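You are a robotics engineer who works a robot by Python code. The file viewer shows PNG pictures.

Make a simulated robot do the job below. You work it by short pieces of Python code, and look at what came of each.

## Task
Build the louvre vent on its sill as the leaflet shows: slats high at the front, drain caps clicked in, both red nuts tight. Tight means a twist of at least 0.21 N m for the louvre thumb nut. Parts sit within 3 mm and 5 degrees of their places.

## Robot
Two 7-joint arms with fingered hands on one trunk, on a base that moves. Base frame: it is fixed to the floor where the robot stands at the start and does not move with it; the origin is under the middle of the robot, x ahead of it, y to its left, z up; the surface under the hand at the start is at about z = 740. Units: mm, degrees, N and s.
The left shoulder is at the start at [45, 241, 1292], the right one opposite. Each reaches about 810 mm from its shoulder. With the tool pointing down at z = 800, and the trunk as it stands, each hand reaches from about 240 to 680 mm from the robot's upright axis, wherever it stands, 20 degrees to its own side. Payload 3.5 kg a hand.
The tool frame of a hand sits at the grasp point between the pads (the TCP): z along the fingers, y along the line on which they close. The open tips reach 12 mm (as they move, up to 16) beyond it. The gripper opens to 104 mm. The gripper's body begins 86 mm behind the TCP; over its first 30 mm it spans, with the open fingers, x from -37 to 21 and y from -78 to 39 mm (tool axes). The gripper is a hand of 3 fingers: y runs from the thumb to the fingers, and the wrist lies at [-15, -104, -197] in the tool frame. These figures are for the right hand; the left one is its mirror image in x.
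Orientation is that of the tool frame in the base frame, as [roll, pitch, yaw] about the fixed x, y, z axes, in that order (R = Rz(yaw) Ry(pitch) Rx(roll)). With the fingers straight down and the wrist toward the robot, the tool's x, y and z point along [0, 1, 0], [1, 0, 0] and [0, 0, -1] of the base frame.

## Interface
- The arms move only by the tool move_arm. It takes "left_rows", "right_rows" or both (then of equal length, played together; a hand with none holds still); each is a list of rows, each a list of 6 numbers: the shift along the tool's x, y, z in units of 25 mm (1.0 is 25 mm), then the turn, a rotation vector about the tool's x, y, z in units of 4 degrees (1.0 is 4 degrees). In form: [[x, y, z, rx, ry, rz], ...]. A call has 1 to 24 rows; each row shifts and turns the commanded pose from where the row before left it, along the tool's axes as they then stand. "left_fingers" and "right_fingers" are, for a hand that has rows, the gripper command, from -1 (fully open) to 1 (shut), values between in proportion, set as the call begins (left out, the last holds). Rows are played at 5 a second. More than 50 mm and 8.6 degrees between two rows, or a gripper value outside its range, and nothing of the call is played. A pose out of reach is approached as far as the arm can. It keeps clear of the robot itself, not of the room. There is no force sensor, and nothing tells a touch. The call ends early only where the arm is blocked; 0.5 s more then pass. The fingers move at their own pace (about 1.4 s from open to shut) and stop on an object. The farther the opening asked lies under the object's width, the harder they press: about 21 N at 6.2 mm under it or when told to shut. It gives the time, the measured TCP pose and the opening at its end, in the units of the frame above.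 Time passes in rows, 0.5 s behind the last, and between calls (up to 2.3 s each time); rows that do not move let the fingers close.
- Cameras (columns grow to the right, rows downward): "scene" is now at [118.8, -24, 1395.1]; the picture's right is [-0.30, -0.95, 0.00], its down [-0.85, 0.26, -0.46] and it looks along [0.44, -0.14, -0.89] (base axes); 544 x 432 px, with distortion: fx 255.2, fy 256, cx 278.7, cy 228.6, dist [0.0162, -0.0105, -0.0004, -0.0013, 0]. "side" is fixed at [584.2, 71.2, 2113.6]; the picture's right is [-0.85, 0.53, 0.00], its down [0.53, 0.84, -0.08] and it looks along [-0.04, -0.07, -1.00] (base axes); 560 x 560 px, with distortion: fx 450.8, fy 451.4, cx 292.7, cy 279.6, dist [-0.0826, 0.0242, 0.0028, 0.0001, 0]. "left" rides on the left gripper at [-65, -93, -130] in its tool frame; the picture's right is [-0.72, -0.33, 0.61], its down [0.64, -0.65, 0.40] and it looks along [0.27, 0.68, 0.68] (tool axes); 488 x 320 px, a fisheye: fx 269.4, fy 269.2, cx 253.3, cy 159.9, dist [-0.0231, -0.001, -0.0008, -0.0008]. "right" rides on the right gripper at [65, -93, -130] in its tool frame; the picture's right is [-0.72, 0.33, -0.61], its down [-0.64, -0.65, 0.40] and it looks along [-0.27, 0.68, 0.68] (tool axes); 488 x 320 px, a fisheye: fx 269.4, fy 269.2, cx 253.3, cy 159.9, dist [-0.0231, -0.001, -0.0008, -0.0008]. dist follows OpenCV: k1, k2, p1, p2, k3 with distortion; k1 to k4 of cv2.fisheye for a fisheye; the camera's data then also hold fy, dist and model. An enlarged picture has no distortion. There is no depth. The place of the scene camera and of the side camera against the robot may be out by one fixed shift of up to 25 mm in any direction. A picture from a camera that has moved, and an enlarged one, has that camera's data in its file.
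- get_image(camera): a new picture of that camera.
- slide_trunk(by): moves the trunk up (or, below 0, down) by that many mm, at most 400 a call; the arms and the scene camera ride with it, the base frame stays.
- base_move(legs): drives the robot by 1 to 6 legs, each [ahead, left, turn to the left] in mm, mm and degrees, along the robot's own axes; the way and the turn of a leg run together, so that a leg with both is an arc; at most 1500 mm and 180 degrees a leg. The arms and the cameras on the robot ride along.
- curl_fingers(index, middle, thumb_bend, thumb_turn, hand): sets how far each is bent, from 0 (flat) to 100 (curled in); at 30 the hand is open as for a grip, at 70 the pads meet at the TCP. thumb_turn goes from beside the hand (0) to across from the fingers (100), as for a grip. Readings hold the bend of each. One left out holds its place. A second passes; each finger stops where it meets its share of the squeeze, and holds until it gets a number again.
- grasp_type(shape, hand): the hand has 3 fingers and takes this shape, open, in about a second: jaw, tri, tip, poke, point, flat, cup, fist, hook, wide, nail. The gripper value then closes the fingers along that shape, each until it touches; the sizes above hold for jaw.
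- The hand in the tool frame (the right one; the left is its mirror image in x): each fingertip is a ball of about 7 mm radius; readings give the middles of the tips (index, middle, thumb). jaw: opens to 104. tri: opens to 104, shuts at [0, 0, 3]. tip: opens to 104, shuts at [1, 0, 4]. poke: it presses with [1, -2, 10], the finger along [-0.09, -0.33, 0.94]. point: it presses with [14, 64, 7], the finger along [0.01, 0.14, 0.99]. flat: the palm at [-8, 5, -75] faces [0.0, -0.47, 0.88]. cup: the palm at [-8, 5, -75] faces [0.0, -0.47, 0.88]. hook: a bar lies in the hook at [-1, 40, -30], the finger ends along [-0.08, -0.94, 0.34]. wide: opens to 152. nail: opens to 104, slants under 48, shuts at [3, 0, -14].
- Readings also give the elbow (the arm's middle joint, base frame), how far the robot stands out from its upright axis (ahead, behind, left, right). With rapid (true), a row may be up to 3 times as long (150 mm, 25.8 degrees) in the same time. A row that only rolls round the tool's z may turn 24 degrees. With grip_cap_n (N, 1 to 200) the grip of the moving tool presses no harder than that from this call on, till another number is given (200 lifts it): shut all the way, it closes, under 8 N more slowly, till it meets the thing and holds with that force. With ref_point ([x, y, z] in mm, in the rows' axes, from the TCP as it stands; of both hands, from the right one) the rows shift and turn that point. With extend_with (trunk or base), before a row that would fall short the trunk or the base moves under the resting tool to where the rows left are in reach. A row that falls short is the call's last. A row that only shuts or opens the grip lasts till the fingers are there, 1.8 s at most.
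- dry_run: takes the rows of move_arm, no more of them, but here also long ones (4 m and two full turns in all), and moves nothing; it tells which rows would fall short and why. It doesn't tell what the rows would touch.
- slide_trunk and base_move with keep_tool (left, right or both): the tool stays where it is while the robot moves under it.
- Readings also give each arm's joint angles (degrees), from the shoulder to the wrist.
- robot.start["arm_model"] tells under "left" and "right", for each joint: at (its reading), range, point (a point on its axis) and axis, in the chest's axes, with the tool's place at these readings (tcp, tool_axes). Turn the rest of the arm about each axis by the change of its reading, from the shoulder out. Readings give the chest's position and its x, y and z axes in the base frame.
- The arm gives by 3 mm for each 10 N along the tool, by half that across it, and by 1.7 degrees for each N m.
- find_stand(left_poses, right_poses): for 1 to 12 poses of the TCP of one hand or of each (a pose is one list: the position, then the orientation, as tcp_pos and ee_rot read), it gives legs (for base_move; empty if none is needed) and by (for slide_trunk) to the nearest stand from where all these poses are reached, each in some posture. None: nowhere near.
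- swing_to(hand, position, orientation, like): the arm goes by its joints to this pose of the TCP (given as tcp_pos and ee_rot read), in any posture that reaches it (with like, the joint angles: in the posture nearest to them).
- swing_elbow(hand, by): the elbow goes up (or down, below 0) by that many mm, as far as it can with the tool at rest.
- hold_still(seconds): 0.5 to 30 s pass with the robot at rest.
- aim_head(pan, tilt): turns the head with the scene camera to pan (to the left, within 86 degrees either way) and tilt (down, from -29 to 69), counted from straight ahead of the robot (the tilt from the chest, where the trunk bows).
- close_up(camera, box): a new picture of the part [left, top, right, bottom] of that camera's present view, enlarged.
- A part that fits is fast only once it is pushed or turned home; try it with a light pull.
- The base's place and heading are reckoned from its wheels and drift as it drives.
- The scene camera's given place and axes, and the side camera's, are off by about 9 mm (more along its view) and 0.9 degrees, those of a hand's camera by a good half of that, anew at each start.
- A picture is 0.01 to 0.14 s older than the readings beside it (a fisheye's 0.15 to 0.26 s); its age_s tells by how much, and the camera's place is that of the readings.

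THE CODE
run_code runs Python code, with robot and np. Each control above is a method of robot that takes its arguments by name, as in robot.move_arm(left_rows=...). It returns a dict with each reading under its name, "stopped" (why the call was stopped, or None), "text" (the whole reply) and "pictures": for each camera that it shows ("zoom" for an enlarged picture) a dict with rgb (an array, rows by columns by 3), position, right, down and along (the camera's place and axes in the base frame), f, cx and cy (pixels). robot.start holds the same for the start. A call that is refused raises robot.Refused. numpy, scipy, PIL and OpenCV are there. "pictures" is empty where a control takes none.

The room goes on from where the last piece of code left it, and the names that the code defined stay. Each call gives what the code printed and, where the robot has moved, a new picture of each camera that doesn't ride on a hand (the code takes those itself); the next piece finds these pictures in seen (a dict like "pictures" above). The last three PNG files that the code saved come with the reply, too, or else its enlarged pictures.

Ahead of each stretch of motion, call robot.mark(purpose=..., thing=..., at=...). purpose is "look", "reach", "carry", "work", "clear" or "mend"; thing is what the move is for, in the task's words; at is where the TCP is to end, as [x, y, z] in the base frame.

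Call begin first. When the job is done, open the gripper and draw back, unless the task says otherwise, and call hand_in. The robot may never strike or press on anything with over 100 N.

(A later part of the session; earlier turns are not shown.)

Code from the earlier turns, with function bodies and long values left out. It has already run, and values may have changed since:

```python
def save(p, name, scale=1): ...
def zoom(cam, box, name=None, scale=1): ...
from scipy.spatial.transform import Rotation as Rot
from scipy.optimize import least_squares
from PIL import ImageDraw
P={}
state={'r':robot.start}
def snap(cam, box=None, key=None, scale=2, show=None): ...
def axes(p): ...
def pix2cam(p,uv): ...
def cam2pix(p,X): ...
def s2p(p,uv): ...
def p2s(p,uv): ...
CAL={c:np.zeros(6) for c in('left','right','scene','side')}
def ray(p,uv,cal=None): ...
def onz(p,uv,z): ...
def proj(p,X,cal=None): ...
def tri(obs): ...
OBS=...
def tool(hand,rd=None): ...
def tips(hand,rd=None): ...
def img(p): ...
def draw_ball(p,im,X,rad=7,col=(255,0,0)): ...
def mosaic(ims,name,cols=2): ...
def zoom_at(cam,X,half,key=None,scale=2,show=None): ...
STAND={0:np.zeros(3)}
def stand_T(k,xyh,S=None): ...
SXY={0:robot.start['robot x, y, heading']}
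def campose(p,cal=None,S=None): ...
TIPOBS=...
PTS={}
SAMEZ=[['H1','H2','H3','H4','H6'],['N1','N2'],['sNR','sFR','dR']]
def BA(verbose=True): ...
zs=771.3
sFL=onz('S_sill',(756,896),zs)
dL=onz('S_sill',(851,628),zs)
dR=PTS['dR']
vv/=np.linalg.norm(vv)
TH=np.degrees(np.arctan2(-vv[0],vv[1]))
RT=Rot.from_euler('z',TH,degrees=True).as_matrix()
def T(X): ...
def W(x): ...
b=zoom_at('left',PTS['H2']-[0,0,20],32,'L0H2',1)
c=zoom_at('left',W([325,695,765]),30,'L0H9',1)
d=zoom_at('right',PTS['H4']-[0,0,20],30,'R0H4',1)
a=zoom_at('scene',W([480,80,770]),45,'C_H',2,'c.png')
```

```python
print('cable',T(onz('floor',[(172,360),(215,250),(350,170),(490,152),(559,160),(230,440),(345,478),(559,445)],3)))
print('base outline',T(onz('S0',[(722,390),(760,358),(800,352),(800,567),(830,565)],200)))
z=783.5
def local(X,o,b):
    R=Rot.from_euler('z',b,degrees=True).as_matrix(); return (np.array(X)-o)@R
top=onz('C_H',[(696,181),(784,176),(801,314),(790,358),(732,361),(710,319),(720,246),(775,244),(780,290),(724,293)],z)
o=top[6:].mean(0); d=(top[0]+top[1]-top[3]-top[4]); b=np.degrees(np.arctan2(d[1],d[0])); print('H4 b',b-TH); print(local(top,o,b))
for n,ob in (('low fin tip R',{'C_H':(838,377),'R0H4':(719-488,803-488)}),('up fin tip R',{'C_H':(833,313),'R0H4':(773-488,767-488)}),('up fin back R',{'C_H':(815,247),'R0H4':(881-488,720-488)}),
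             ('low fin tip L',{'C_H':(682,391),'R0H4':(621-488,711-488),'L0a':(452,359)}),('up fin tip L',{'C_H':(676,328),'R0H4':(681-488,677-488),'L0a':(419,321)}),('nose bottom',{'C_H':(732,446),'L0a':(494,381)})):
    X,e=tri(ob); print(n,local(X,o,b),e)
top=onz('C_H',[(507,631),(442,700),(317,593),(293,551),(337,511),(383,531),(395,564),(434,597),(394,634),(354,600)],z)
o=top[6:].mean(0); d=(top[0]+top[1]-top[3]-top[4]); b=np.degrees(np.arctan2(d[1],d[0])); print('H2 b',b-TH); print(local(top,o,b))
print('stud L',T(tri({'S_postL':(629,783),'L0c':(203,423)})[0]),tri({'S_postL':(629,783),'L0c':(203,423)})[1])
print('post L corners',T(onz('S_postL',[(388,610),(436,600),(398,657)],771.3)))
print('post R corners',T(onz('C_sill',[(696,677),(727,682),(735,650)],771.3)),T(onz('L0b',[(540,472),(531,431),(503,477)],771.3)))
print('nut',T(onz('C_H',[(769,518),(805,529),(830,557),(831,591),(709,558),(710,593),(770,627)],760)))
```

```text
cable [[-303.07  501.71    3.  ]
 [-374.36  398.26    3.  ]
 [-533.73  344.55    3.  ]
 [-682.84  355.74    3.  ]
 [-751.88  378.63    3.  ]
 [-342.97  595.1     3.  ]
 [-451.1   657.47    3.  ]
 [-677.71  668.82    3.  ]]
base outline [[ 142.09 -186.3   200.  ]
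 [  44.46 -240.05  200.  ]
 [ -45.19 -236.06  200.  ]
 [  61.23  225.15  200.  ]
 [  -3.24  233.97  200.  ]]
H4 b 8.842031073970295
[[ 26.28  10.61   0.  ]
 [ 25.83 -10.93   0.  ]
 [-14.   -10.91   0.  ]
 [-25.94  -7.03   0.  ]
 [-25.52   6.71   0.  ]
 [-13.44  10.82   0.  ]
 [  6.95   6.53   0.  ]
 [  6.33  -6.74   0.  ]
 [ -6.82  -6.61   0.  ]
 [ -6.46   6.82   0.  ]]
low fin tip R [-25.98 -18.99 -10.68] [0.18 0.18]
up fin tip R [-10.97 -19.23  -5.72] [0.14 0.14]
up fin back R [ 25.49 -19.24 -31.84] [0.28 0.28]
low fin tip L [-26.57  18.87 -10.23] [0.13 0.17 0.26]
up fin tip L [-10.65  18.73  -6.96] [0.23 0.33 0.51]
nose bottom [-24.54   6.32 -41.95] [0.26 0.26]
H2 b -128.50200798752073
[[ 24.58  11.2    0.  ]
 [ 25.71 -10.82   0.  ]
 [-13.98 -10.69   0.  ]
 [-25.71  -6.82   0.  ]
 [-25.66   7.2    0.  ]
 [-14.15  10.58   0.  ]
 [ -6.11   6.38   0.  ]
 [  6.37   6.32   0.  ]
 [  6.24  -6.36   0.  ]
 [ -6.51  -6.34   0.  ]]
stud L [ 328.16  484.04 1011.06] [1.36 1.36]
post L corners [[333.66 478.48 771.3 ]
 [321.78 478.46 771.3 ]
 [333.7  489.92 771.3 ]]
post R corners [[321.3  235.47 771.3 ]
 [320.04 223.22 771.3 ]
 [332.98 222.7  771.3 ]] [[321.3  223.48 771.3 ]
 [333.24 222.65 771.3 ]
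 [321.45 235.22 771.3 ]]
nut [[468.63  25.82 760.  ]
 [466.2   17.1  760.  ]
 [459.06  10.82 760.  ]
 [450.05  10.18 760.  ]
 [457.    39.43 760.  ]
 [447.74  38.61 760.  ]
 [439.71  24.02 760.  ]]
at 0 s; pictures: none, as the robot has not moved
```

```python
AM=robot.start['arm_model']
def rotm(a,th):
    x,y,z=a; K=np.array([[0,-z,y],[z,0,-x],[-y,x,0]]); return np.eye(3)+np.sin(th)*K+(1-np.cos(th))*K@K
class Arm:
    def __init__(s,h):
        m=AM[h]; s.h=h; s.at=np.array(m['at']); s.rng=np.array(m['range']); s.pt=np.array(m['point']); s.ax=np.array(m['axis']); s.ax/=np.linalg.norm(s.ax,axis=1)[:,None]
        s.tcp=np.array(m['tcp']); u,_,vt=np.linalg.svd(np.array(m['tool_axes']).T); s.R=u@vt
    def fk(s,q):
        R=np.eye(3); t=np.zeros(3); pts=[]; axs=[]
        for i in range(7):
            pts.append(R@s.pt[i]+t); axs.append(R@s.ax[i])
            Ri=rotm(s.ax[i],np.radians(q[i]-s.at[i])); t=R@(s.pt[i]-Ri@s.pt[i])+t; R=R@Ri
        return R@s.tcp+t,R@s.R,np.array(pts),np.array(axs)
ARM={h:Arm(h) for h in('left','right')}
for h in ARM:
    p,R,pts,axs=ARM[h].fk(np.zeros(7)); print(h,p,'\n',R,'\n',pts,'\n',axs)
r=robot.dry_run(right_rows=[[0,0,12,0,0,0]]); print(r['text'])
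r=robot.find_stand(left_poses=[list(W([478,590,770]))+[180,0,90+TH], list(W([306,416,790]))+[180,0,90+TH]]); print(r['text'])
```

```text
left [ -15.21  225.35 -800.46] 
 [[-0.   0.8 -0.6]
 [ 1.   0.  -0. ]
 [ 0.  -0.6 -0.8]] 
 [[  20.    173.5     0.  ]
 [  20.    240.5     0.  ]
 [  20.01  240.55  -90.54]
 [  48.77  240.48 -301.61]
 [  20.09  240.52 -390.66]
 [  20.1   240.47 -580.02]
 [  20.06  240.45 -635.04]] 
 [[ 0. -1.  0.]
 [ 1.  0. -0.]
 [ 0.  0.  1.]
 [ 0. -1. -0.]
 [-0. -0.  1.]
 [ 0. -1. -0.]
 [ 0. -0.  1.]]
right [ -15.35 -225.49 -800.29] 
 [[-0.   0.8 -0.6]
 [ 1.  -0.  -0. ]
 [-0.  -0.6 -0.8]] 
 [[  20.   -173.5     0.  ]
 [  20.   -240.5     0.  ]
 [  20.03 -240.52  -90.48]
 [  48.72 -240.5  -301.61]
 [  19.99 -240.5  -390.7 ]
 [  19.94 -240.59 -580.  ]
 [  19.97 -240.6  -634.93]] 
 [[ 0. -1.  0.]
 [-1.  0. -0.]
 [ 0. -0. -1.]
 [ 0. -1.  0.]
 [-0. -0. -1.]
 [ 0. -1.  0.]
 [-0. -0. -1.]]
every row is in reach
right fingertips at the last pose, as now bent (base frame): [[532.0, -305.0, 790.0], [533.0, -322.0, 789.0], [415.0, -311.0, 791.0]]
legs: [[150.0, 75.0, 0.0]]
by: -100.0
at 0 s; pictures: scene, side
```

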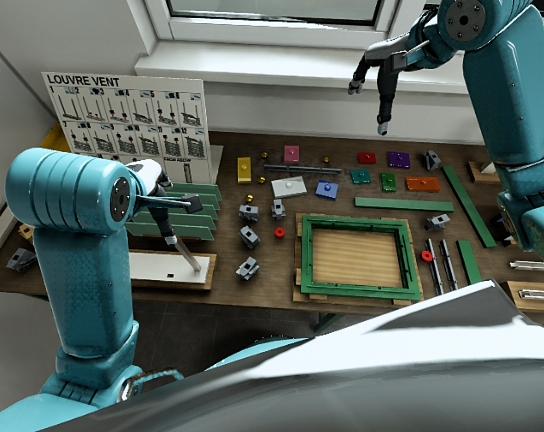

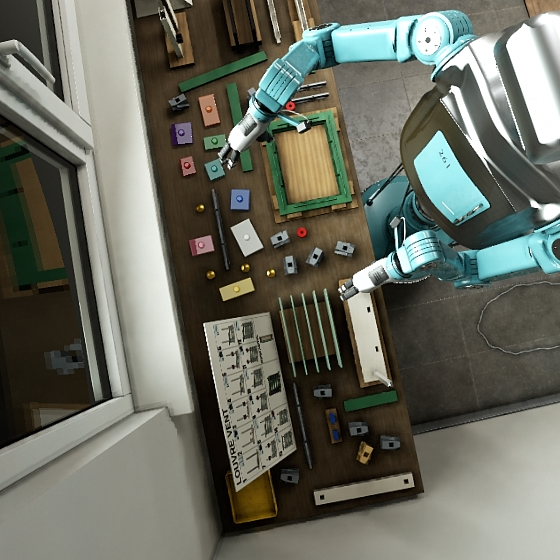

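```python
import warnings; warnings.filterwarnings('ignore')
Z0={h:ARM[h].fk(np.zeros(7)) for h in ARM}
E0=np.array([28.7,0,-301.6]); F0=np.array([-28.7,0,-278.4])
def Ry(a): return Rot.from_euler('y',a,degrees=True).as_matrix()
def Rzm(a): return Rot.from_euler('z',a,degrees=True).as_matrix()
def Rxm(a): return Rot.from_euler('x',a,degrees=True).as_matrix()
_q4=np.linspace(2,144,300); _d4=np.array([np.linalg.norm(E0+Ry(-a)@F0) for a in _q4]); _i=_d4.argmax(); _q4=_q4[_i:]; _d4=_d4[_i:]
SW=np.arange(-180,180,4.)
def ik_all(h,p,R,chest):
    """p,R and chest=(pos,R) in one frame -> q, margin, elbow, wrist for every swivel"""
    cp,cR=chest; s=1 if h=='left' else -1
    p=(np.array(p)-cp)@cR; R=cR.T@R; S=np.array([20,s*240.5,0])
    wt=Z0[h][1].T@(Z0[h][2][5]-Z0[h][0]); Wp=p+R@wt; d=Wp-S; L=np.linalg.norm(d)
    if L>_d4[0] or L<_d4[-1]: return None
    q4=np.interp(-L,-_d4,_q4); w0=E0+Ry(-q4)@F0; n=d/L; a0=w0/np.linalg.norm(w0); b0=E0-a0*(E0@a0); b0/=np.linalg.norm(b0); B0=np.c_[a0,b0,np.cross(a0,b0)]
    dn=np.array([-0.3,0,-1.]); e1=dn-n*(dn@n); e1/=np.linalg.norm(e1); e2=s*np.cross(n,e1)
    ph=np.radians(SW); b=np.outer(np.cos(ph),e1)+np.outer(np.sin(ph),e2)
    Ru=np.stack([np.tile(n,(len(SW),1)),b,np.cross(n,b)],2)@B0.T
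    e=Rot.from_matrix(Ru).as_euler('YXZ',degrees=True); q123=np.c_[-e[:,0],s*e[:,1],s*e[:,2]]
    Rw=np.transpose(Ru@Ry(-q4),(0,2,1))@R@Z0[h][1].T
    e=Rot.from_matrix(Rw).as_euler('ZYZ',degrees=True); wrap=lambda a:(a+180)%360-180
    qa=np.c_[q123,np.full(len(SW),q4),s*e[:,0],-e[:,1],s*e[:,2]]
    qb=np.c_[q123,np.full(len(SW),q4),wrap(s*e[:,0]+180),e[:,1],wrap(s*e[:,2]+180)]
    rng=ARM[h].rng; mg=lambda q:np.minimum(q-rng[:,0],rng[:,1]-q).min(1)
    el=(S+Ru@E0)@cR.T+cp
    return dict(qa=qa,qb=qb,ma=mg(qa),mb=mg(qb),el=el,wr=cR@Wp+cp,sh=cR@S+cp,L=L)
def chest_at(u,v,hd,dz=0):   # table frame
    R=Rzm(hd); return np.array([u,v,0])+R@[25.7,0,1292.2+dz], R@Ry(3.92)
def ori(psi,tau=0,pitch=0):
    """tool y yawed psi from +u; tau>0: the hand comes from the left of y; pitch>0: fingers swung forward"""
    R0=np.array([[0,1,0],[1,0,0],[0,0,-1.]]).T
    return Rzm(psi)@Ry(-pitch)@Rxm(-tau)@R0
print(ori(0,35)); print(ori(0,0,55))
def segd(A,B,C,D):
    t=np.linspace(0,1,15)[:,None]; X=A[...,None,:]*(1-t)+B[...,None,:]*t
    d=D-C; k=np.clip(((X-C)@d)/(d@d),0,1); return np.linalg.norm(X-C-k[...,None]*d,axis=-1).min(-1)
POST={'R':np.array([327.3,228.7]),'L':np.array([327.7,484.2])}
def clear(h,p,R,sol,chest):
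    el=sol['el']; wr=np.tile(sol['wr'],(len(el),1)); c=np.full(len(el),999.)
    for k in POST:
        C=np.r_[POST[k],771]; D=np.r_[POST[k],1011]
        c=np.minimum(c,segd(el,wr,C,D)-50-8)
    c=np.minimum(c,885-el[:,1]-65); c=np.minimum(c,885-wr[:,1]-50)
    cp,cR=chest; tc=cp-cR[:,0]*20
    c=np.minimum(c,segd(el,wr,tc,tc-[0,0,700])-50-130)
    return c
def handclear(h,p,R,skip=None):
    s=1 if h=='right' else -1; g=lambda x:np.array(p)+R@(np.array(x,float)*[s,1,1]); out=999
    for a,b,r in (((-15,-104,-197),(-15,-60,-139),42),((-12,-50,-125),(-8,15,-100),27),((65,-93,-130),(0,-80,-160),22),((0,-55,-90),(0,-35,-20),20)):
        for k in POST: out=min(out,segd(g(a),g(b),np.r_[POST[k],771],np.r_[POST[k],1011])-r-7)
        out=min(out,885-max(g(a)[1],g(b)[1])-r)
    return out
def ev(h,p,R,st,name=''):
    ch=chest_at(*st); s=ik_all(h,p,R,ch)
    if s is None: return f'{name:14s} out of reach'
    c=clear(h,p,R,s,ch); o=f'{name:14s} L={s["L"]:.0f} hc={handclear(h,p,R):.0f}'
    for b in 'ab':
        m=s['m'+b]; ok=m>3
        if ok.any():
            sc=np.where(ok,np.minimum(m,c/1.5),-999); i=sc.argmax()
            o+=f' |{b} sw {SW[ok].min():.0f}..{SW[ok].max():.0f} best sw{SW[i]:.0f} m{m[i]:.0f} c{c[i]:.0f} q{np.round(s["q"+b][i]).astype(int).tolist()}'
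    return o
rd=robot.start
for h in ARM:
    t,R=tool(h,rd); s=ik_all(h,t,R,(np.array(rd['chest position']),np.array(rd['chest axes']).T)); i=np.linalg.norm(s['el']-rd[h+'_elbow'],axis=1).argmin(); print(h,SW[i],s['qa'][i],s['el'][i],rd[h+'_joint angles'], SW[s['ma']>0])
st=(-20,330,0,0)
for nm,h,p,R in (('cap pick','left',(478,639,770),ori(0)),('cap place R','left',(306,296,780),ori(0)),('cap place L','left',(306,416,780),ori(0)),
  ('H8','left',(410,635,768),ori(-5,35)),('H9','left',(325,695,768),ori(-12,35)),('L low','left',(327,484,798),ori(0,35)),('L top','left',(327,484,1050),ori(0,35)),
  ('H1','right',(338,102,768),ori(-24,-35)),('H4','right',(524,34,768),ori(9,-35)),('R low','right',(327,228,798),ori(0,-35)),('R top','right',(327,228,1050),ori(0,-35)),
  ('H2 B','right',(430,109,768),ori(51,35)),('H3 B','right',(510,118,768),ori(84,35)),('R low B','right',(327,228,880),ori(180,35)),('R top B','right',(327,228,1050),ori(180,35)),
  ('H7 B','left',(491,508,768),ori(-9,0)),('H10 B','left',(636,730,768),ori(-17,0)),('L top B','left',(327,484,1050),ori(180,0)),('L top B35','left',(327,484,1050),ori(180,-35)),
  ('slat1','left',(423,327,815),ori(0)),('slat5','left',(560,327,815),ori(0)),('ins1','left',(240,356,840),ori(0,0,55)),('ins5','left',(240,356,1010),ori(0,0,55)),('nut','left',(327,484,1010),ori(0))):
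    print(ev(h,p,R,st,nm))
```

```text
[[ 0.    1.    0.  ]
 [ 0.82  0.   -0.57]
 [-0.57  0.   -0.82]]
[[ 0.    0.57  0.82]
 [ 1.    0.    0.  ]
 [ 0.    0.82 -0.57]]
left 16.0 [  19.93   -2.7   -30.98  130.88  -13.95 -113.37   22.95] [ 152.2   211.76 1008.7 ] [20.0, -2.6, -30.6, 130.7, -13.8, -113.0, 22.8] [ -8.  -4.   0.   4.   8.  12.  16.  20.  24.  44.  48.  52.  56.  60.  64.  68.  72.  76.  80.  84.  88.  92.  96. 100. 104. 108. 112. 116. 120. 124. 128.
 132. 136. 140. 144. 148. 152. 156. 160. 164.]
right 36.0 [  35.01   42.8   -10.14  121.32   41.33 -100.98   28.26] [ 185.92 -441.51 1112.99] [35.0, 42.0, -10.0, 121.0, 40.5, -101.2, 27.6] [-148.  -44.  -40.    8.   12.   16.   20.   24.   28.   32.   36.   40.   44.   48.   52.   56.   60.   64.   68.   72.   76.   80.   84.   88.   92.   96.
  100.  104.  108.]
cap pick       L=482 hc=78 |a sw -136..132 best sw52 m59 c86 q[20, 36, -35, 80, 21, -43, 31] |b sw -136..92 best sw68 m6 c61 q[29, 43, -54, 80, -158, 39, -133]
cap place R    L=443 hc=42 |a sw -16..136 best sw80 m30 c37 q[44, 7, -103, 92, 2, -85, 103] |b sw -16..136 best sw124 m11 c37 q[71, -8, -135, 92, -153, 77, -45]
cap place L    L=386 hc=27 |a sw -24..132 best sw36 m35 c54 q[3, 21, -53, 109, -20, -71, 60] |b sw -20..36 best sw8 m10 c21 q[-12, 5, -32, 109, 154, 61, -143]
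H8             L=511 hc=74 |a sw -136..140 best sw20 m46 c66 q[6, 23, 8, 69, 73, -56, -30] |b sw -136..140 best sw-8 m30 c66 q[11, 8, 30, 69, -126, 71, 142]
H9             L=509 hc=4 |a sw -132..140 best sw-132 m5 c-5 q[66, 14, 142, 70, -52, -88, -114] |b sw -132..140 best sw-132 m5 c-5 q[66, 14, 142, 70, 128, 88, 66]
L low          L=395 hc=10 |a sw -24..120 best sw20 m38 c106 q[-16, 15, -5, 106, 44, -43, 6] |b sw -24..128 best sw44 m21 c93 q[-11, 33, -23, 106, -143, 30, -148]
L top          out of reach
H1             L=410 hc=99 |a sw -24..108 best sw28 m42 c149 q[-21, 20, -7, 102, 20, -26, 44] |b sw -24..132 best sw108 m23 c183 q[41, 56, -107, 102, 141, 46, -14]
H4             out of reach
R low          L=393 hc=10 |a sw -24..124 best sw20 m37 c106 q[-14, 15, -16, 107, 31, -39, 20] |b sw -24..128 best sw116 m17 c106 q[63, 42, -128, 107, 147, 43, -21]
R top          out of reach
H2 B           L=438 hc=71 |a sw -28..132 best sw44 m50 c86 q[5, 29, -35, 94, -2, -34, -14] |b sw -28..132 best sw116 m5 c86 q[64, 39, -125, 94, 159, 47, -109]
H3 B           L=518 hc=127 |a sw -136..136 best sw76 m60 c158 q[39, 37, -69, 66, 101, -18, -104] |b sw -136..136 best sw88 m62 c158 q[47, 39, -84, 66, -60, 12, 66]
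R low B        L=473 hc=10 |a sw 40..116 best sw68 m22 c93 q[48, 32, -65, 83, 101, -91, -150] |b sw 40..136 best sw100 m44 c93 q[72, 34, -103, 83, -54, 71, 21]
R top B        L=414 hc=39 |a sw 52..128 best sw92 m32 c197 q[85, 43, -91, 101, 132, -82, -140] |b sw 52..136 best sw104 m40 c197 q[97, 41, -107, 101, -40, 75, 33]
H7 B           L=490 hc=34 |a sw -28..136 best sw80 m56 c25 q[46, 33, -80, 77, 18, -42, 62]
H10 B          out of reach
L top B        L=421 hc=41 |a sw 80..144 best sw120 m28 c129 q[110, 28, -119, 99, 134, -85, -123] |b sw 80..144 best sw120 m28 c129 q[110, 28, -119, 99, -46, 85, 57]
L top B35      L=412 hc=39 |a sw 56..124 best sw84 m25 c37 q[78, 50, -81, 101, 128, -90, -142] |b sw 56..128 best sw108 m30 c47 q[104, 47, -117, 101, -36, 77, 24]
slat1          L=464 hc=4 |a sw -8..144 best sw36 m26 c37 q[24, 3, -54, 86, -12, -74, 57] |b sw -8..144 best sw128 m15 c40 q[80, 0, -132, 86, -147, 62, -58]
slat5          L=561 hc=115 |a sw 4..144 best sw96 m19 c32 q[65, -4, -100, 43, 34, -47, 77] |b sw 4..144 best sw100 m19 c35 q[66, -4, -104, 43, -144, 47, -102]
ins1           L=468 hc=151 |a sw -32..68 best sw-32 m6 c-127 q[-36, -8, -30, 85, -158, -51, 140] |b sw -48..68 best sw-44 m8 c-127 q[-39, -15, -21, 85, 6, 49, -30]
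ins5           L=322 hc=151 |a sw -48..52 best sw-48 m6 c-127 q[-55, -10, -39, 124, -158, -29, 121] |b sw -60..52 best sw-48 m11 c-127 q[-55, -10, -39, 124, 22, 29, -59]
nut            out of reach
at 0 s; pictures: none, as the robot has not moved
```

```python
from scipy.ndimage import map_coordinates, gaussian_filter
from scipy.spatial.transform import Slerp
# from here on all is in the table's axes (u away from the robot, v to the left)
for k in PTS: PTS[k]=T(PTS[k])
def stand_T(k,xyh=None,S=None):
    xyh=SXY[k]; s=(STAND if S is None else S)[k]; Rz=Rzm(s[2]); o=np.array([xyh[0],xyh[1],0.])
    return RT.T@Rz, RT.T@(o+np.array([s[0],s[1],0])-Rz@o)
def campose(p,cal=None,S=None):
    cal=CAL if cal is None else cal; cc=cal[p['cam']]
    if '_R' not in p: p['_R']=axes(p)
    R=p['_R']; c=np.array(p['position'])+R@cc[:3]; R=R@Rot.from_rotvec(np.radians(cc[3:])).as_matrix()
    if p['cam']=='side': return RT.T@(c+cal['shift']),RT.T@R
    if p['cam']=='scene': c=c+Rzm(p['read']['robot x, y, heading'][2])@cal['shift']
    Rz,t=stand_T(p['stand'],None,S); return Rz@c+t,Rz@R
state['stand']=0
def toT(X,k=None):
    Rz,t=stand_T(state['stand'] if k is None else k); return np.array(X,float)@Rz.T+t
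def toO(X):
    Rz,t=stand_T(state['stand']); return (np.array(X,float)-t)@Rz
def tcp(h,p=None):
    k=state['stand'] if p is None else p['stand']; t,R=tool(h,None if p is None else p['read']); Rz,o=stand_T(k); return Rz@t+o,Rz@R
def chest_now():
    rd=state['r']; Rz,o=stand_T(state['stand']); return Rz@np.array(rd['chest position'])+o,Rz@np.array(rd['chest axes']).T
def base_now():
    x,y,hd=state['r']['robot x, y, heading']; X=toT([x,y,0]); return np.array([X[0],X[1],hd+STAND[state['stand']][2]-TH])
def loop(pts): return [(np.array(pts[i],float),np.array(pts[(i+1)%len(pts)],float)) for i in range(len(pts))]
def rect(a0,a1,b0,b1,z): return loop([(a0,b0,z),(a1,b0,z),(a1,b1,z),(a0,b1,z)])
def pose(x,y,z,yaw=0): return np.array([x,y,z],float),Rzm(yaw)
def xf(segs,ps): return [(ps[1]@a+ps[0],ps[1]@b+ps[0]) for a,b in segs]
def gray(p,sig):
    k='_g%.1f'%sig
    if k not in p: p[k]=[gaussian_filter(np.sqrt(p['rgb'][...,c].astype(float)+8)*16,sig) for c in range(3)]
    return p[k]
def samples(p,segs,step=5,trim=2.5):
    out=[]
    for i,(a,b) in enumerate(segs):
        c,R=campose(p)
        if min((a-c)@R[:,2],(b-c)@R[:,2])<10: continue
        ua,ub=s2p(p,proj(p,np.array([a,b]))); L=np.linalg.norm(ub-ua)
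        if L<2*trim+1: continue
        n=int(min(max(2,L/step),400)); t=np.linspace(trim/L,1-trim/L,n); uv=ua+t[:,None]*(ub-ua); nr=np.array([-(ub-ua)[1],(ub-ua)[0]])/L
        h,w=p['rgb'].shape[:2]; ok=(uv[:,0]>3)&(uv[:,0]<w-4)&(uv[:,1]>3)&(uv[:,1]<h-4)
        for q in uv[ok]: out.append((i,*q,*nr))
    return np.array(out).reshape(-1,5)
def grad(p,uv,nr,sig=1.0):
    g=gray(p,sig); a=(uv+0.6*nr); b=(uv-0.6*nr)
    return np.sqrt(sum((map_coordinates(c,[a[...,1],a[...,0]],order=1,mode='nearest')-map_coordinates(c,[b[...,1],b[...,0]],order=1,mode='nearest'))**2 for c in g)/3)/1.2
def coarse(p,segs,rad,sig=1.3):
    s=samples(p,segs,6); 
    if len(s)>160: s=s[np.linspace(0,len(s)-1,160).astype(int)]
    g=np.arange(-rad,rad+0.1,1.5); D=np.stack(np.meshgrid(g,g),-1).reshape(-1,1,2)
    sc=np.minimum(grad(p,s[None,:,1:3]+D,s[None,:,3:5]+0*D,sig),7).mean(1); i=sc.argmax(); return D[i,0],sc[i]
def edges(p,segs,rng=4,shift=(0,0),thr=1.8):
    s=samples(p,segs)
    if len(s)==0: return np.zeros(0,int),np.zeros((0,2))
    o=np.arange(-rng,rng+0.01,0.25); uv=s[:,None,1:3]+shift+o[None,:,None]*s[:,None,3:5]
    g=grad(p,uv,s[:,None,3:5]+0*uv); i=(g*np.exp(-0.5*(o/rng)**2)).argmax(1); ii=np.arange(len(s))
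    for _ in range(6):
        l=g[ii,np.clip(i-1,0,len(o)-1)]; r=g[ii,np.clip(i+1,0,len(o)-1)]; c=g[ii,i]; i=np.clip(i+(r>c)*1-((l>c)&(r<=c))*1,0,len(o)-1)
    ok=(i>0)&(i<len(o)-1)&(g[ii,i]>thr)
    return s[ok,0].astype(int),uv[ii,i][ok]
def fitpose(pics,segs,ps,free=(0,1,5),rad=15,yaws=(0,),prior=None,vis=None):
    """free: 0-2 shift, 3-5 turn about u, v, z. Returns pose, rms (mm), count."""
    pics=[P[p] if isinstance(p,str) else p for p in pics]; t,R=np.array(ps[0],float),ps[1]; sh=[np.zeros(2)]*len(pics)
    SG=lambda p,ps:[s for s in (segs if vis is None else vis(p,ps))]
    if rad:
        best=None
        for y in yaws:
            c=[coarse(p,xf(SG(p,(t,R)),(t,Rzm(y)@R)),rad) for p in pics]; sc=sum(x[1] for x in c)
            if best is None or sc>best[0]: best=(sc,y,[x[0] for x in c])
        R=Rzm(best[1])@R; sh=best[2]
    t0,R0=t.copy(),R.copy(); x=np.zeros(len(free))
    def mk(x):
        f=np.zeros(6); f[list(free)]=x; return t0+f[:3],Rot.from_rotvec(np.radians(f[3:])).as_matrix()@R0
    for it,rng in enumerate((5,4,2.5,2)):
        E=[]
        for p,s in zip(pics,sh):
            sg=SG(p,mk(x)); i,uv=edges(p,xf(sg,mk(x)),rng,s if it==0 else (0,0))
            if len(i)==0: continue
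            c,Rc=campose(p); S=np.array(sg)[i]; E.append((c,pix2cam(p,uv)@Rc.T,S[:,0],S[:,1],p['f']))
        def res(x,mm=False):
            t,R=mk(x); o=[]
            for c,d,A,B,f in E:
                a=A@R.T+t-c; b=B@R.T+t-c; n=np.cross(a,b); n/=np.linalg.norm(n,axis=1)[:,None]
                o.append((n*d).sum(1)*(np.linalg.norm((a+b)/2,axis=1) if mm else f))
            if prior is not None and not mm: o.append(x/np.array(prior))
            return np.concatenate(o)
        x=least_squares(res,x,loss='soft_l1' if it==0 else 'cauchy',f_scale=1.0 if it<2 else 0.6).x
    r=res(x,True); return mk(x),float(np.median(np.abs(r))*1.48),len(r)
def over(p,segs=(),col=(255,0,0),im=None,pts=()):
    if isinstance(p,str): p=P[p]
    im=im or img(p); d=ImageDraw.Draw(im); c,R=campose(p)
    for a,b in segs:
        if min((a-c)@R[:,2],(b-c)@R[:,2])<10: continue
        uv=proj(p,a+np.linspace(0,1,8)[:,None]*(b-a)); d.line([tuple(x) for x in uv],fill=col,width=1)
    for X in pts:
        x,y=proj(p,np.array(X,float)); d.line([x-6,y,x+6,y],fill=(0,255,0)); d.line([x,y-6,x,y+6],fill=(0,255,0))
    return im
def yaw_of(R): return np.degrees(np.arctan2(R[1,0],R[0,0]))
HTOP=loop([(25.8,10.9,0),(25.8,-10.9,0),(-14,-10.9,0),(-25.8,-6.9,0),(-25.8,6.9,0),(-14,10.9,0)])+rect(-6.5,6.5,-6.5,6.5,0)
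HP={}
for n,b,pk in (('H1',-24,['S_mid','C_mid','L0H1']),('H2',-128.5,['S_mid','C_H','L0H2','R0a']),('H3',-96,['S_mid','C_H','L0a','R0a']),('H4',9,['S_mid','C_H','L0a','R0H4'])):
    for k in pk:
        ps,e,c=fitpose([k],HTOP,pose(*PTS[n],b),yaws=(-4,0,4),rad=6); print(n,k,ps[0],round(yaw_of(ps[1]),1),round(e,2),c)
        OBS[n].pop({'C_H':'C_mid','L0H1':'L0a','L0H2':'L0a','R0H4':'R0a'}.get(k,k),None); OBS[n][k]=tuple(proj(k,ps[0])); HP[n]=ps
for n,xy,b,pk in (('H7',(491,507.6),171,'S_left'),('H8',(410,635.4),-5,'S_left'),('H9',(325.5,695),-12,'S_left'),('H10',(636,729.7),163,'S_left'),('H5',(510.7,-429),-55,'C_right'),('H6',(752.7,-466.6),-163,'C_right')):
    ps,e,c=fitpose([pk],HTOP,pose(*xy,783.5,b),yaws=(-8,-4,0,4,8),rad=5); print(n,ps[0],round(yaw_of(ps[1]),1),round(e,2),c); HP[n]=ps
over('S_left',sum([xf(HTOP,HP[n]) for n in HP],[])).save('a.png')
```

```text
H1 S_mid [337.99 102.19 783.52] -28.9 0.29 43
H1 C_mid [337.92 102.33 783.52] -29.0 0.2 59
H1 L0H1 [338.09 102.51 783.52] -28.8 0.15 139
H2 S_mid [430.26 109.36 783.54] -128.5 0.14 46
H2 C_H [429.99 109.25 783.54] -128.7 0.02 75
H2 L0H2 [430.19 109.59 783.54] -128.7 0.09 159
H2 R0a [430.12 109.29 783.54] -128.9 0.3 72
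H3 S_mid [509.87 118.28 783.52] -93.1 0.27 46
H3 C_H [509.53 118.11 783.52] -93.0 0.16 69
H3 L0a [509.52 118.47 783.52] -92.6 0.27 50
H3 R0a [509.73 118.37 783.52] -93.0 0.25 53
H4 S_mid [524.36  33.99 783.52] 8.8 0.05 43
H4 C_H [523.89  33.79 783.52] 8.9 0.16 65
H4 L0a [524.17  34.28 783.52] 8.9 0.27 54
H4 R0H4 [524.18  33.88 783.52] 9.0 0.11 139
H7 [491.81 507.7  783.5 ] 170.9 0.31 40
H8 [409.59 635.31 783.5 ] -2.1 0.29 40
H9 [325.87 695.45 783.5 ] -9.9 0.29 42
H10 [636.51 729.96 783.5 ] 157.8 0.08 42
H5 [ 510.91 -429.94  783.5 ] -66.7 0.31 30
H6 [ 752.46 -466.41  783.5 ] -161.1 0.37 27
at 0 s; pictures: a.png
```

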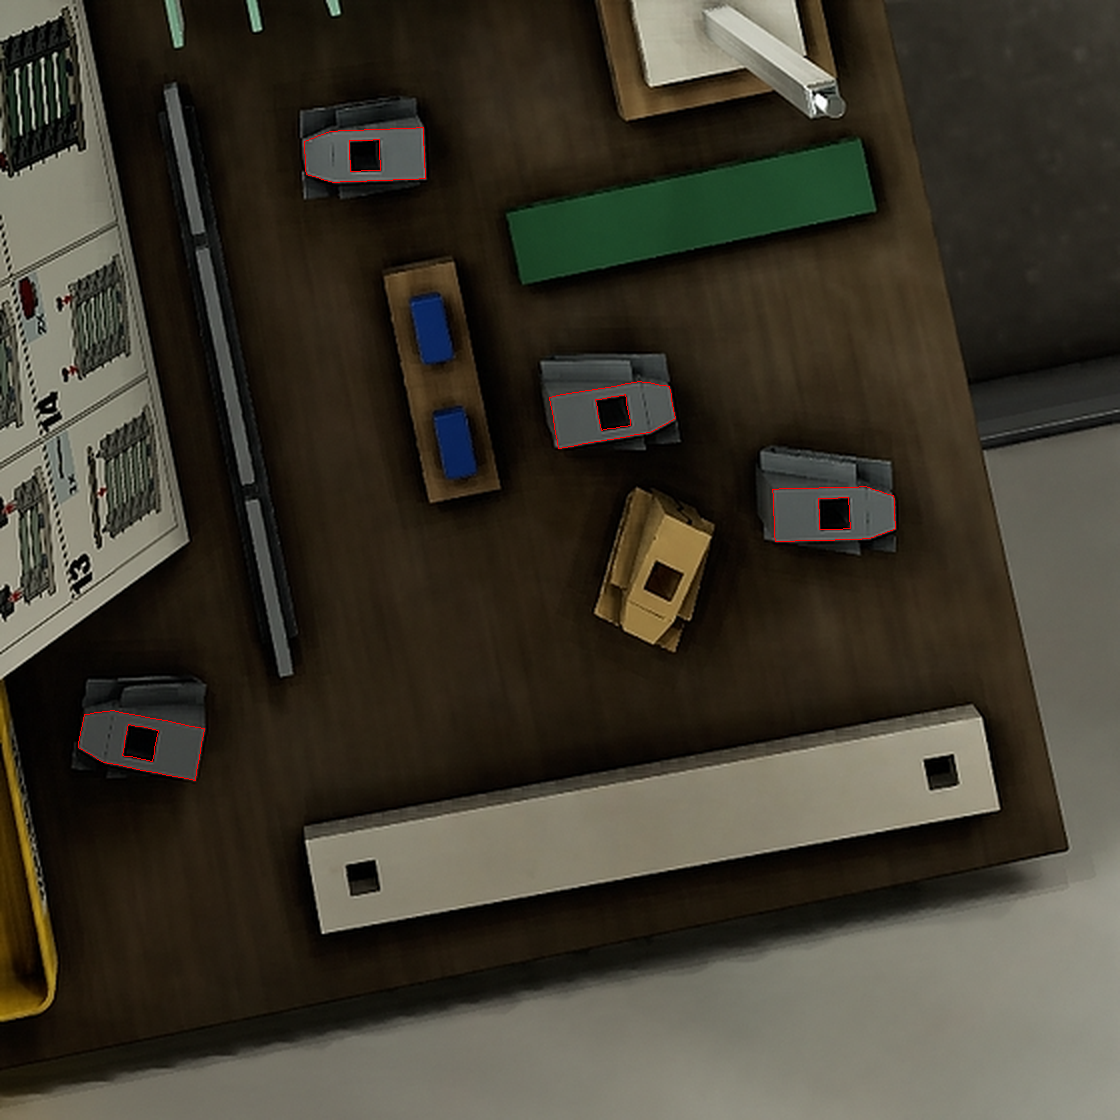

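```python
from scipy.ndimage import uniform_filter1d
CMD={h:tool(h) for h in ARM}    # commanded pose, robot's base frame
def G(op): return float(np.clip(1-op/52.,-1,1))
def mkpath(start,wps,blend=2.0):
    """wps: (pos,R[,mm per row]); returns poses per row"""
    ps=[start[0]]+[np.array(w[0],float) for w in wps]; Rs=[start[1]]+[w[1] for w in wps]; ts=[0.]
    for i,w in enumerate(wps):
        sp=w[2] if len(w)>2 else 46; an=np.degrees(Rot.from_matrix(Rs[i].T@Rs[i+1]).magnitude())
        ts.append(ts[-1]+max(np.linalg.norm(ps[i+1]-ps[i])/sp,an/min(8.3,max(sp*0.5,3)),0.05))
    n=int(np.ceil(ts[-1]+blend-1e-6)); ts=np.array(ts)*(n-blend)/ts[-1]
    t=np.clip(np.arange(0,n*20+1)/20-blend/2,0,ts[-1]); ps=np.array(ps)
    X=np.stack([np.interp(t,ts,ps[:,k]) for k in range(3)],1); q=Slerp(ts,Rot.from_matrix(np.array(Rs)))(t).as_quat()
    for i in range(1,len(q)):
        if q[i]@q[i-1]<0: q[i]*=-1
    w=int(blend*20)+1; X=uniform_filter1d(X,w,0,mode='nearest'); q=uniform_filter1d(q,w,0,mode='nearest')
    return [(X[i*20],Rot.from_quat(q[i*20]).as_matrix()) for i in range(1,n+1)]
def torows(start,path):
    rows=[]; p,R=start
    for p2,R2 in path:
        rows.append([float(x) for x in np.r_[R.T@(p2-p)/25,np.degrees(Rot.from_matrix(R.T@R2).as_rotvec())/4]]); p,R=p2,R2
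    return rows
def cmdT(h):
    Rz,o=stand_T(state['stand']); return Rz@CMD[h][0]+o,Rz@CMD[h][1]
def setcmd(h,ps):
    Rz,o=stand_T(state['stand']); CMD[h]=(Rz.T@(ps[0]-o),Rz.T@ps[1])
def rep(h):
    rd=state['r']; p,R=tcp(h); c,Rc=cmdT(h)
    print(f'{h} t={rd["time_s"]} tcp',p,'off cmd',p-c,np.degrees(Rot.from_matrix(R@Rc.T).as_rotvec()),'open',rd[h+'_opening'],'q',np.round(rd[h+'_joint angles']).astype(int).tolist(),'elbow',np.round(toT(rd[h+'_elbow'])),'chest z',rd['chest position'][2])
def play(paths,fingers=None,quiet=False,**kw):
    fingers=fingers or {}; n=max(len(p) for p in paths.values())
    paths={h:list(p)+[p[-1]]*(n-len(p)) for h,p in paths.items()}; k=int(np.ceil(n/24)); cuts=np.linspace(0,n,k+1).round().astype(int)
    for a,b in zip(cuts[:-1],cuts[1:]):
        args=dict(kw)
        for h in paths:
            args[h+'_rows']=torows(cmdT(h),paths[h][a:b])
            if h in fingers and a==0: args[h+'_fingers']=fingers[h]
        r=robot.move_arm(**args); state['r']=r
        for h in paths: setcmd(h,paths[h][b-1])
        if r['stopped']:
            print('STOPPED',r['stopped']); print(r['text'])
            for h in paths: rep(h); CMD[h]=tool(h)
            raise RuntimeError('stopped')
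    if not quiet:
        for h in paths: rep(h)
    return r
def go(h,wps,op=None,blend=2.0,**kw):
    return play({h:mkpath(cmdT(h),wps,blend)},None if op is None else {h:G(op)},**kw)
def mark(purpose,thing,at): robot.mark(purpose=purpose,thing=thing,at=[float(x) for x in toO(at)])
def dry(h,wps,blend=2.0):
    path=mkpath(cmdT(h),wps,blend); n=len(path); path=path if n<=24 else [path[i] for i in np.linspace(0,n-1,24).round().astype(int)]
    r=robot.dry_run(**{h+'_rows':torows(cmdT(h),path)}); print(n,'rows:',r['text'])
def drive(u,v,hd,via=(),**kw):
    b=base_now(); legs=[]
    for w in list(via)+[(u,v,hd)]:
        d=Rzm(b[2]).T@np.array([w[0]-b[0],w[1]-b[1],0]); a=w[2]-b[2]
        if abs(a)>0.01:   # a leg with both is an arc
            d=Rzm(-a/2)@d*(np.radians(a)/2)/np.sin(np.radians(a)/2)
        legs.append([float(d[0]),float(d[1]),float(a)]); b=np.array(w,float)
    old={h:tool(h) for h in ARM}; k=state['stand']
    r=robot.base_move(legs=legs,**kw); state['r']=r; n=max(STAND)+1
    Rz,o=stand_T(k); SXY[n]=r['robot x, y, heading']; oo=np.array([*SXY[n][:2],0.]); STAND[n]=np.r_[(RT@(Rz@oo+o)-oo)[:2],STAND[k][2]]; state['stand']=n
    for h in ARM: CMD[h]=tool(h)
    print('legs',np.round(legs,1).tolist(),'stopped',r['stopped'],'base',base_now(),'stand',n); return r
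def trunk(by,**kw):
    r=robot.slide_trunk(by=float(by),**kw); state['r']=r
    for h in ARM: CMD[h]=tool(h)
    print('trunk',r['stopped'],r['chest position'],r['chest axes'][0],r['trunk travel left (down, up)']); return r
print(base_now(),tcp('left')[0])
mark('reach','drain cap',(390,590,1075))
tgt=T([470,260,1075]); R=cmdT('left')[1]
go('left',[(cmdT('left')[0]+[5,0,40],R,30),(tgt,R)],op=34)
print(state['r']['text'])
```

```text
[ 0.58 -1.28 20.15] [ 344.92  219.26 1024.9 ]
left t=3.6 tcp [ 349.32  407.53 1075.  ] off cmd [-1.61  0.9  -0.  ] [ 0.  0. -0.] open 33.2 q [68, 62, -64, 124, 51, -79, 59] elbow [  13.  532. 1234.] chest z 1294.6
time_s: 3.6
left_tcp_pos: [468.8, 261.4, 1075.0]
left_ee_rot: [-179.9, 0.0, 90.0]
left_opening: 33.2
left_shape: jaw
left_bend: [57.0, 57.0, 57.0, 100.0]
left_fingertips: [[-6.4, 23.7, 4.6], [11.2, 24.0, 4.1], [0.2, -24.8, 3.0]]
left_joint angles: [68.1, 62.5, -63.7, 123.9, 50.7, -79.0, 58.6]
left_elbow: [196.2, 495.0, 1233.7]
right_tcp_pos: [473.4, -311.7, 1093.9]
right_ee_rot: [180.0, -0.1, 90.0]
right_opening: 103.4
right_shape: jaw
right_bend: [30.0, 30.0, 30.0, 97.0]
right_fingertips: [[6.2, 57.9, 3.2], [-11.8, 58.4, 3.4], [-0.3, -58.8, 1.7]]
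right_joint angles: [34.9, 41.9, -10.1, 120.9, 40.4, -101.1, 27.6]
right_elbow: [181.8, -438.6, 1111.3]
left joints allow a turn about the tool's z of: [210.0, -120.0]
trunk travel left (down, up): [-387.0, 367.0]
robot x, y, heading: [0.1, -1.4, -0.1]
stands out: [550.0, 240.0, 567.0, 514.0]
chest position: [23.7, 0.1, 1294.6]
chest axes: [[0.9977, 0.0, -0.0679], [0.0, 1.0, 0.0], [0.0679, 0.0, 0.9977]]
head pan, tilt: [-17.3, 62.8]
at 4 s; pictures: scene, side
```

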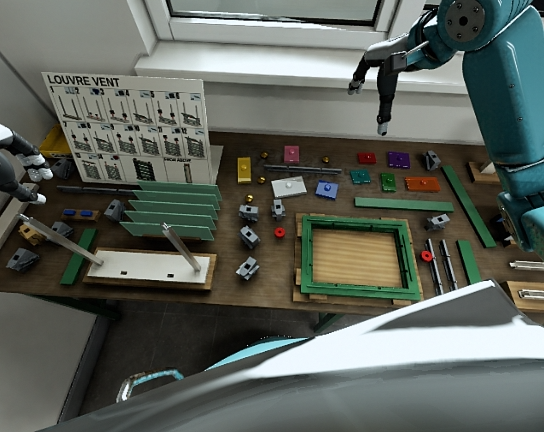

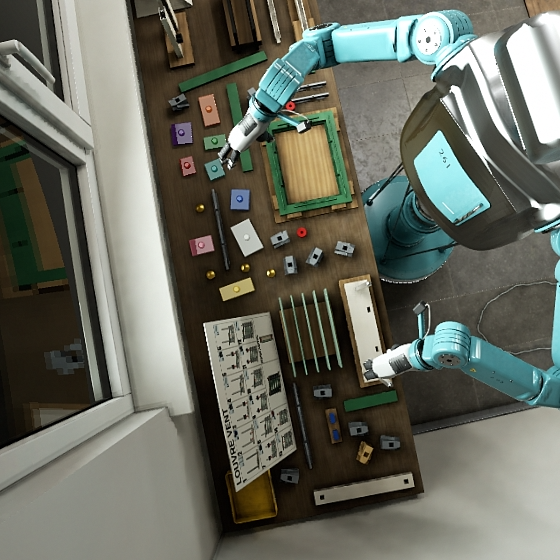

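```python
snap('scene',[100,140,190,200],'C_leaf',2,'a.png')
snap('scene',[70,215,220,300],'C1_sill',2,'b.png')
snap('left',None,'L1',2,'c.png')
print(P['L1']['position'], tool('left')[1].T@(P['L1']['position']-tool('left')[0]), P['C1_sill']['position'])
```

```text
[ 376.4  197.7 1205.7] [ -63.7   -92.63 -130.54] [ 118.6  -24.  1395.8]
at 4 s; pictures: a.png, b.png, c.png
```

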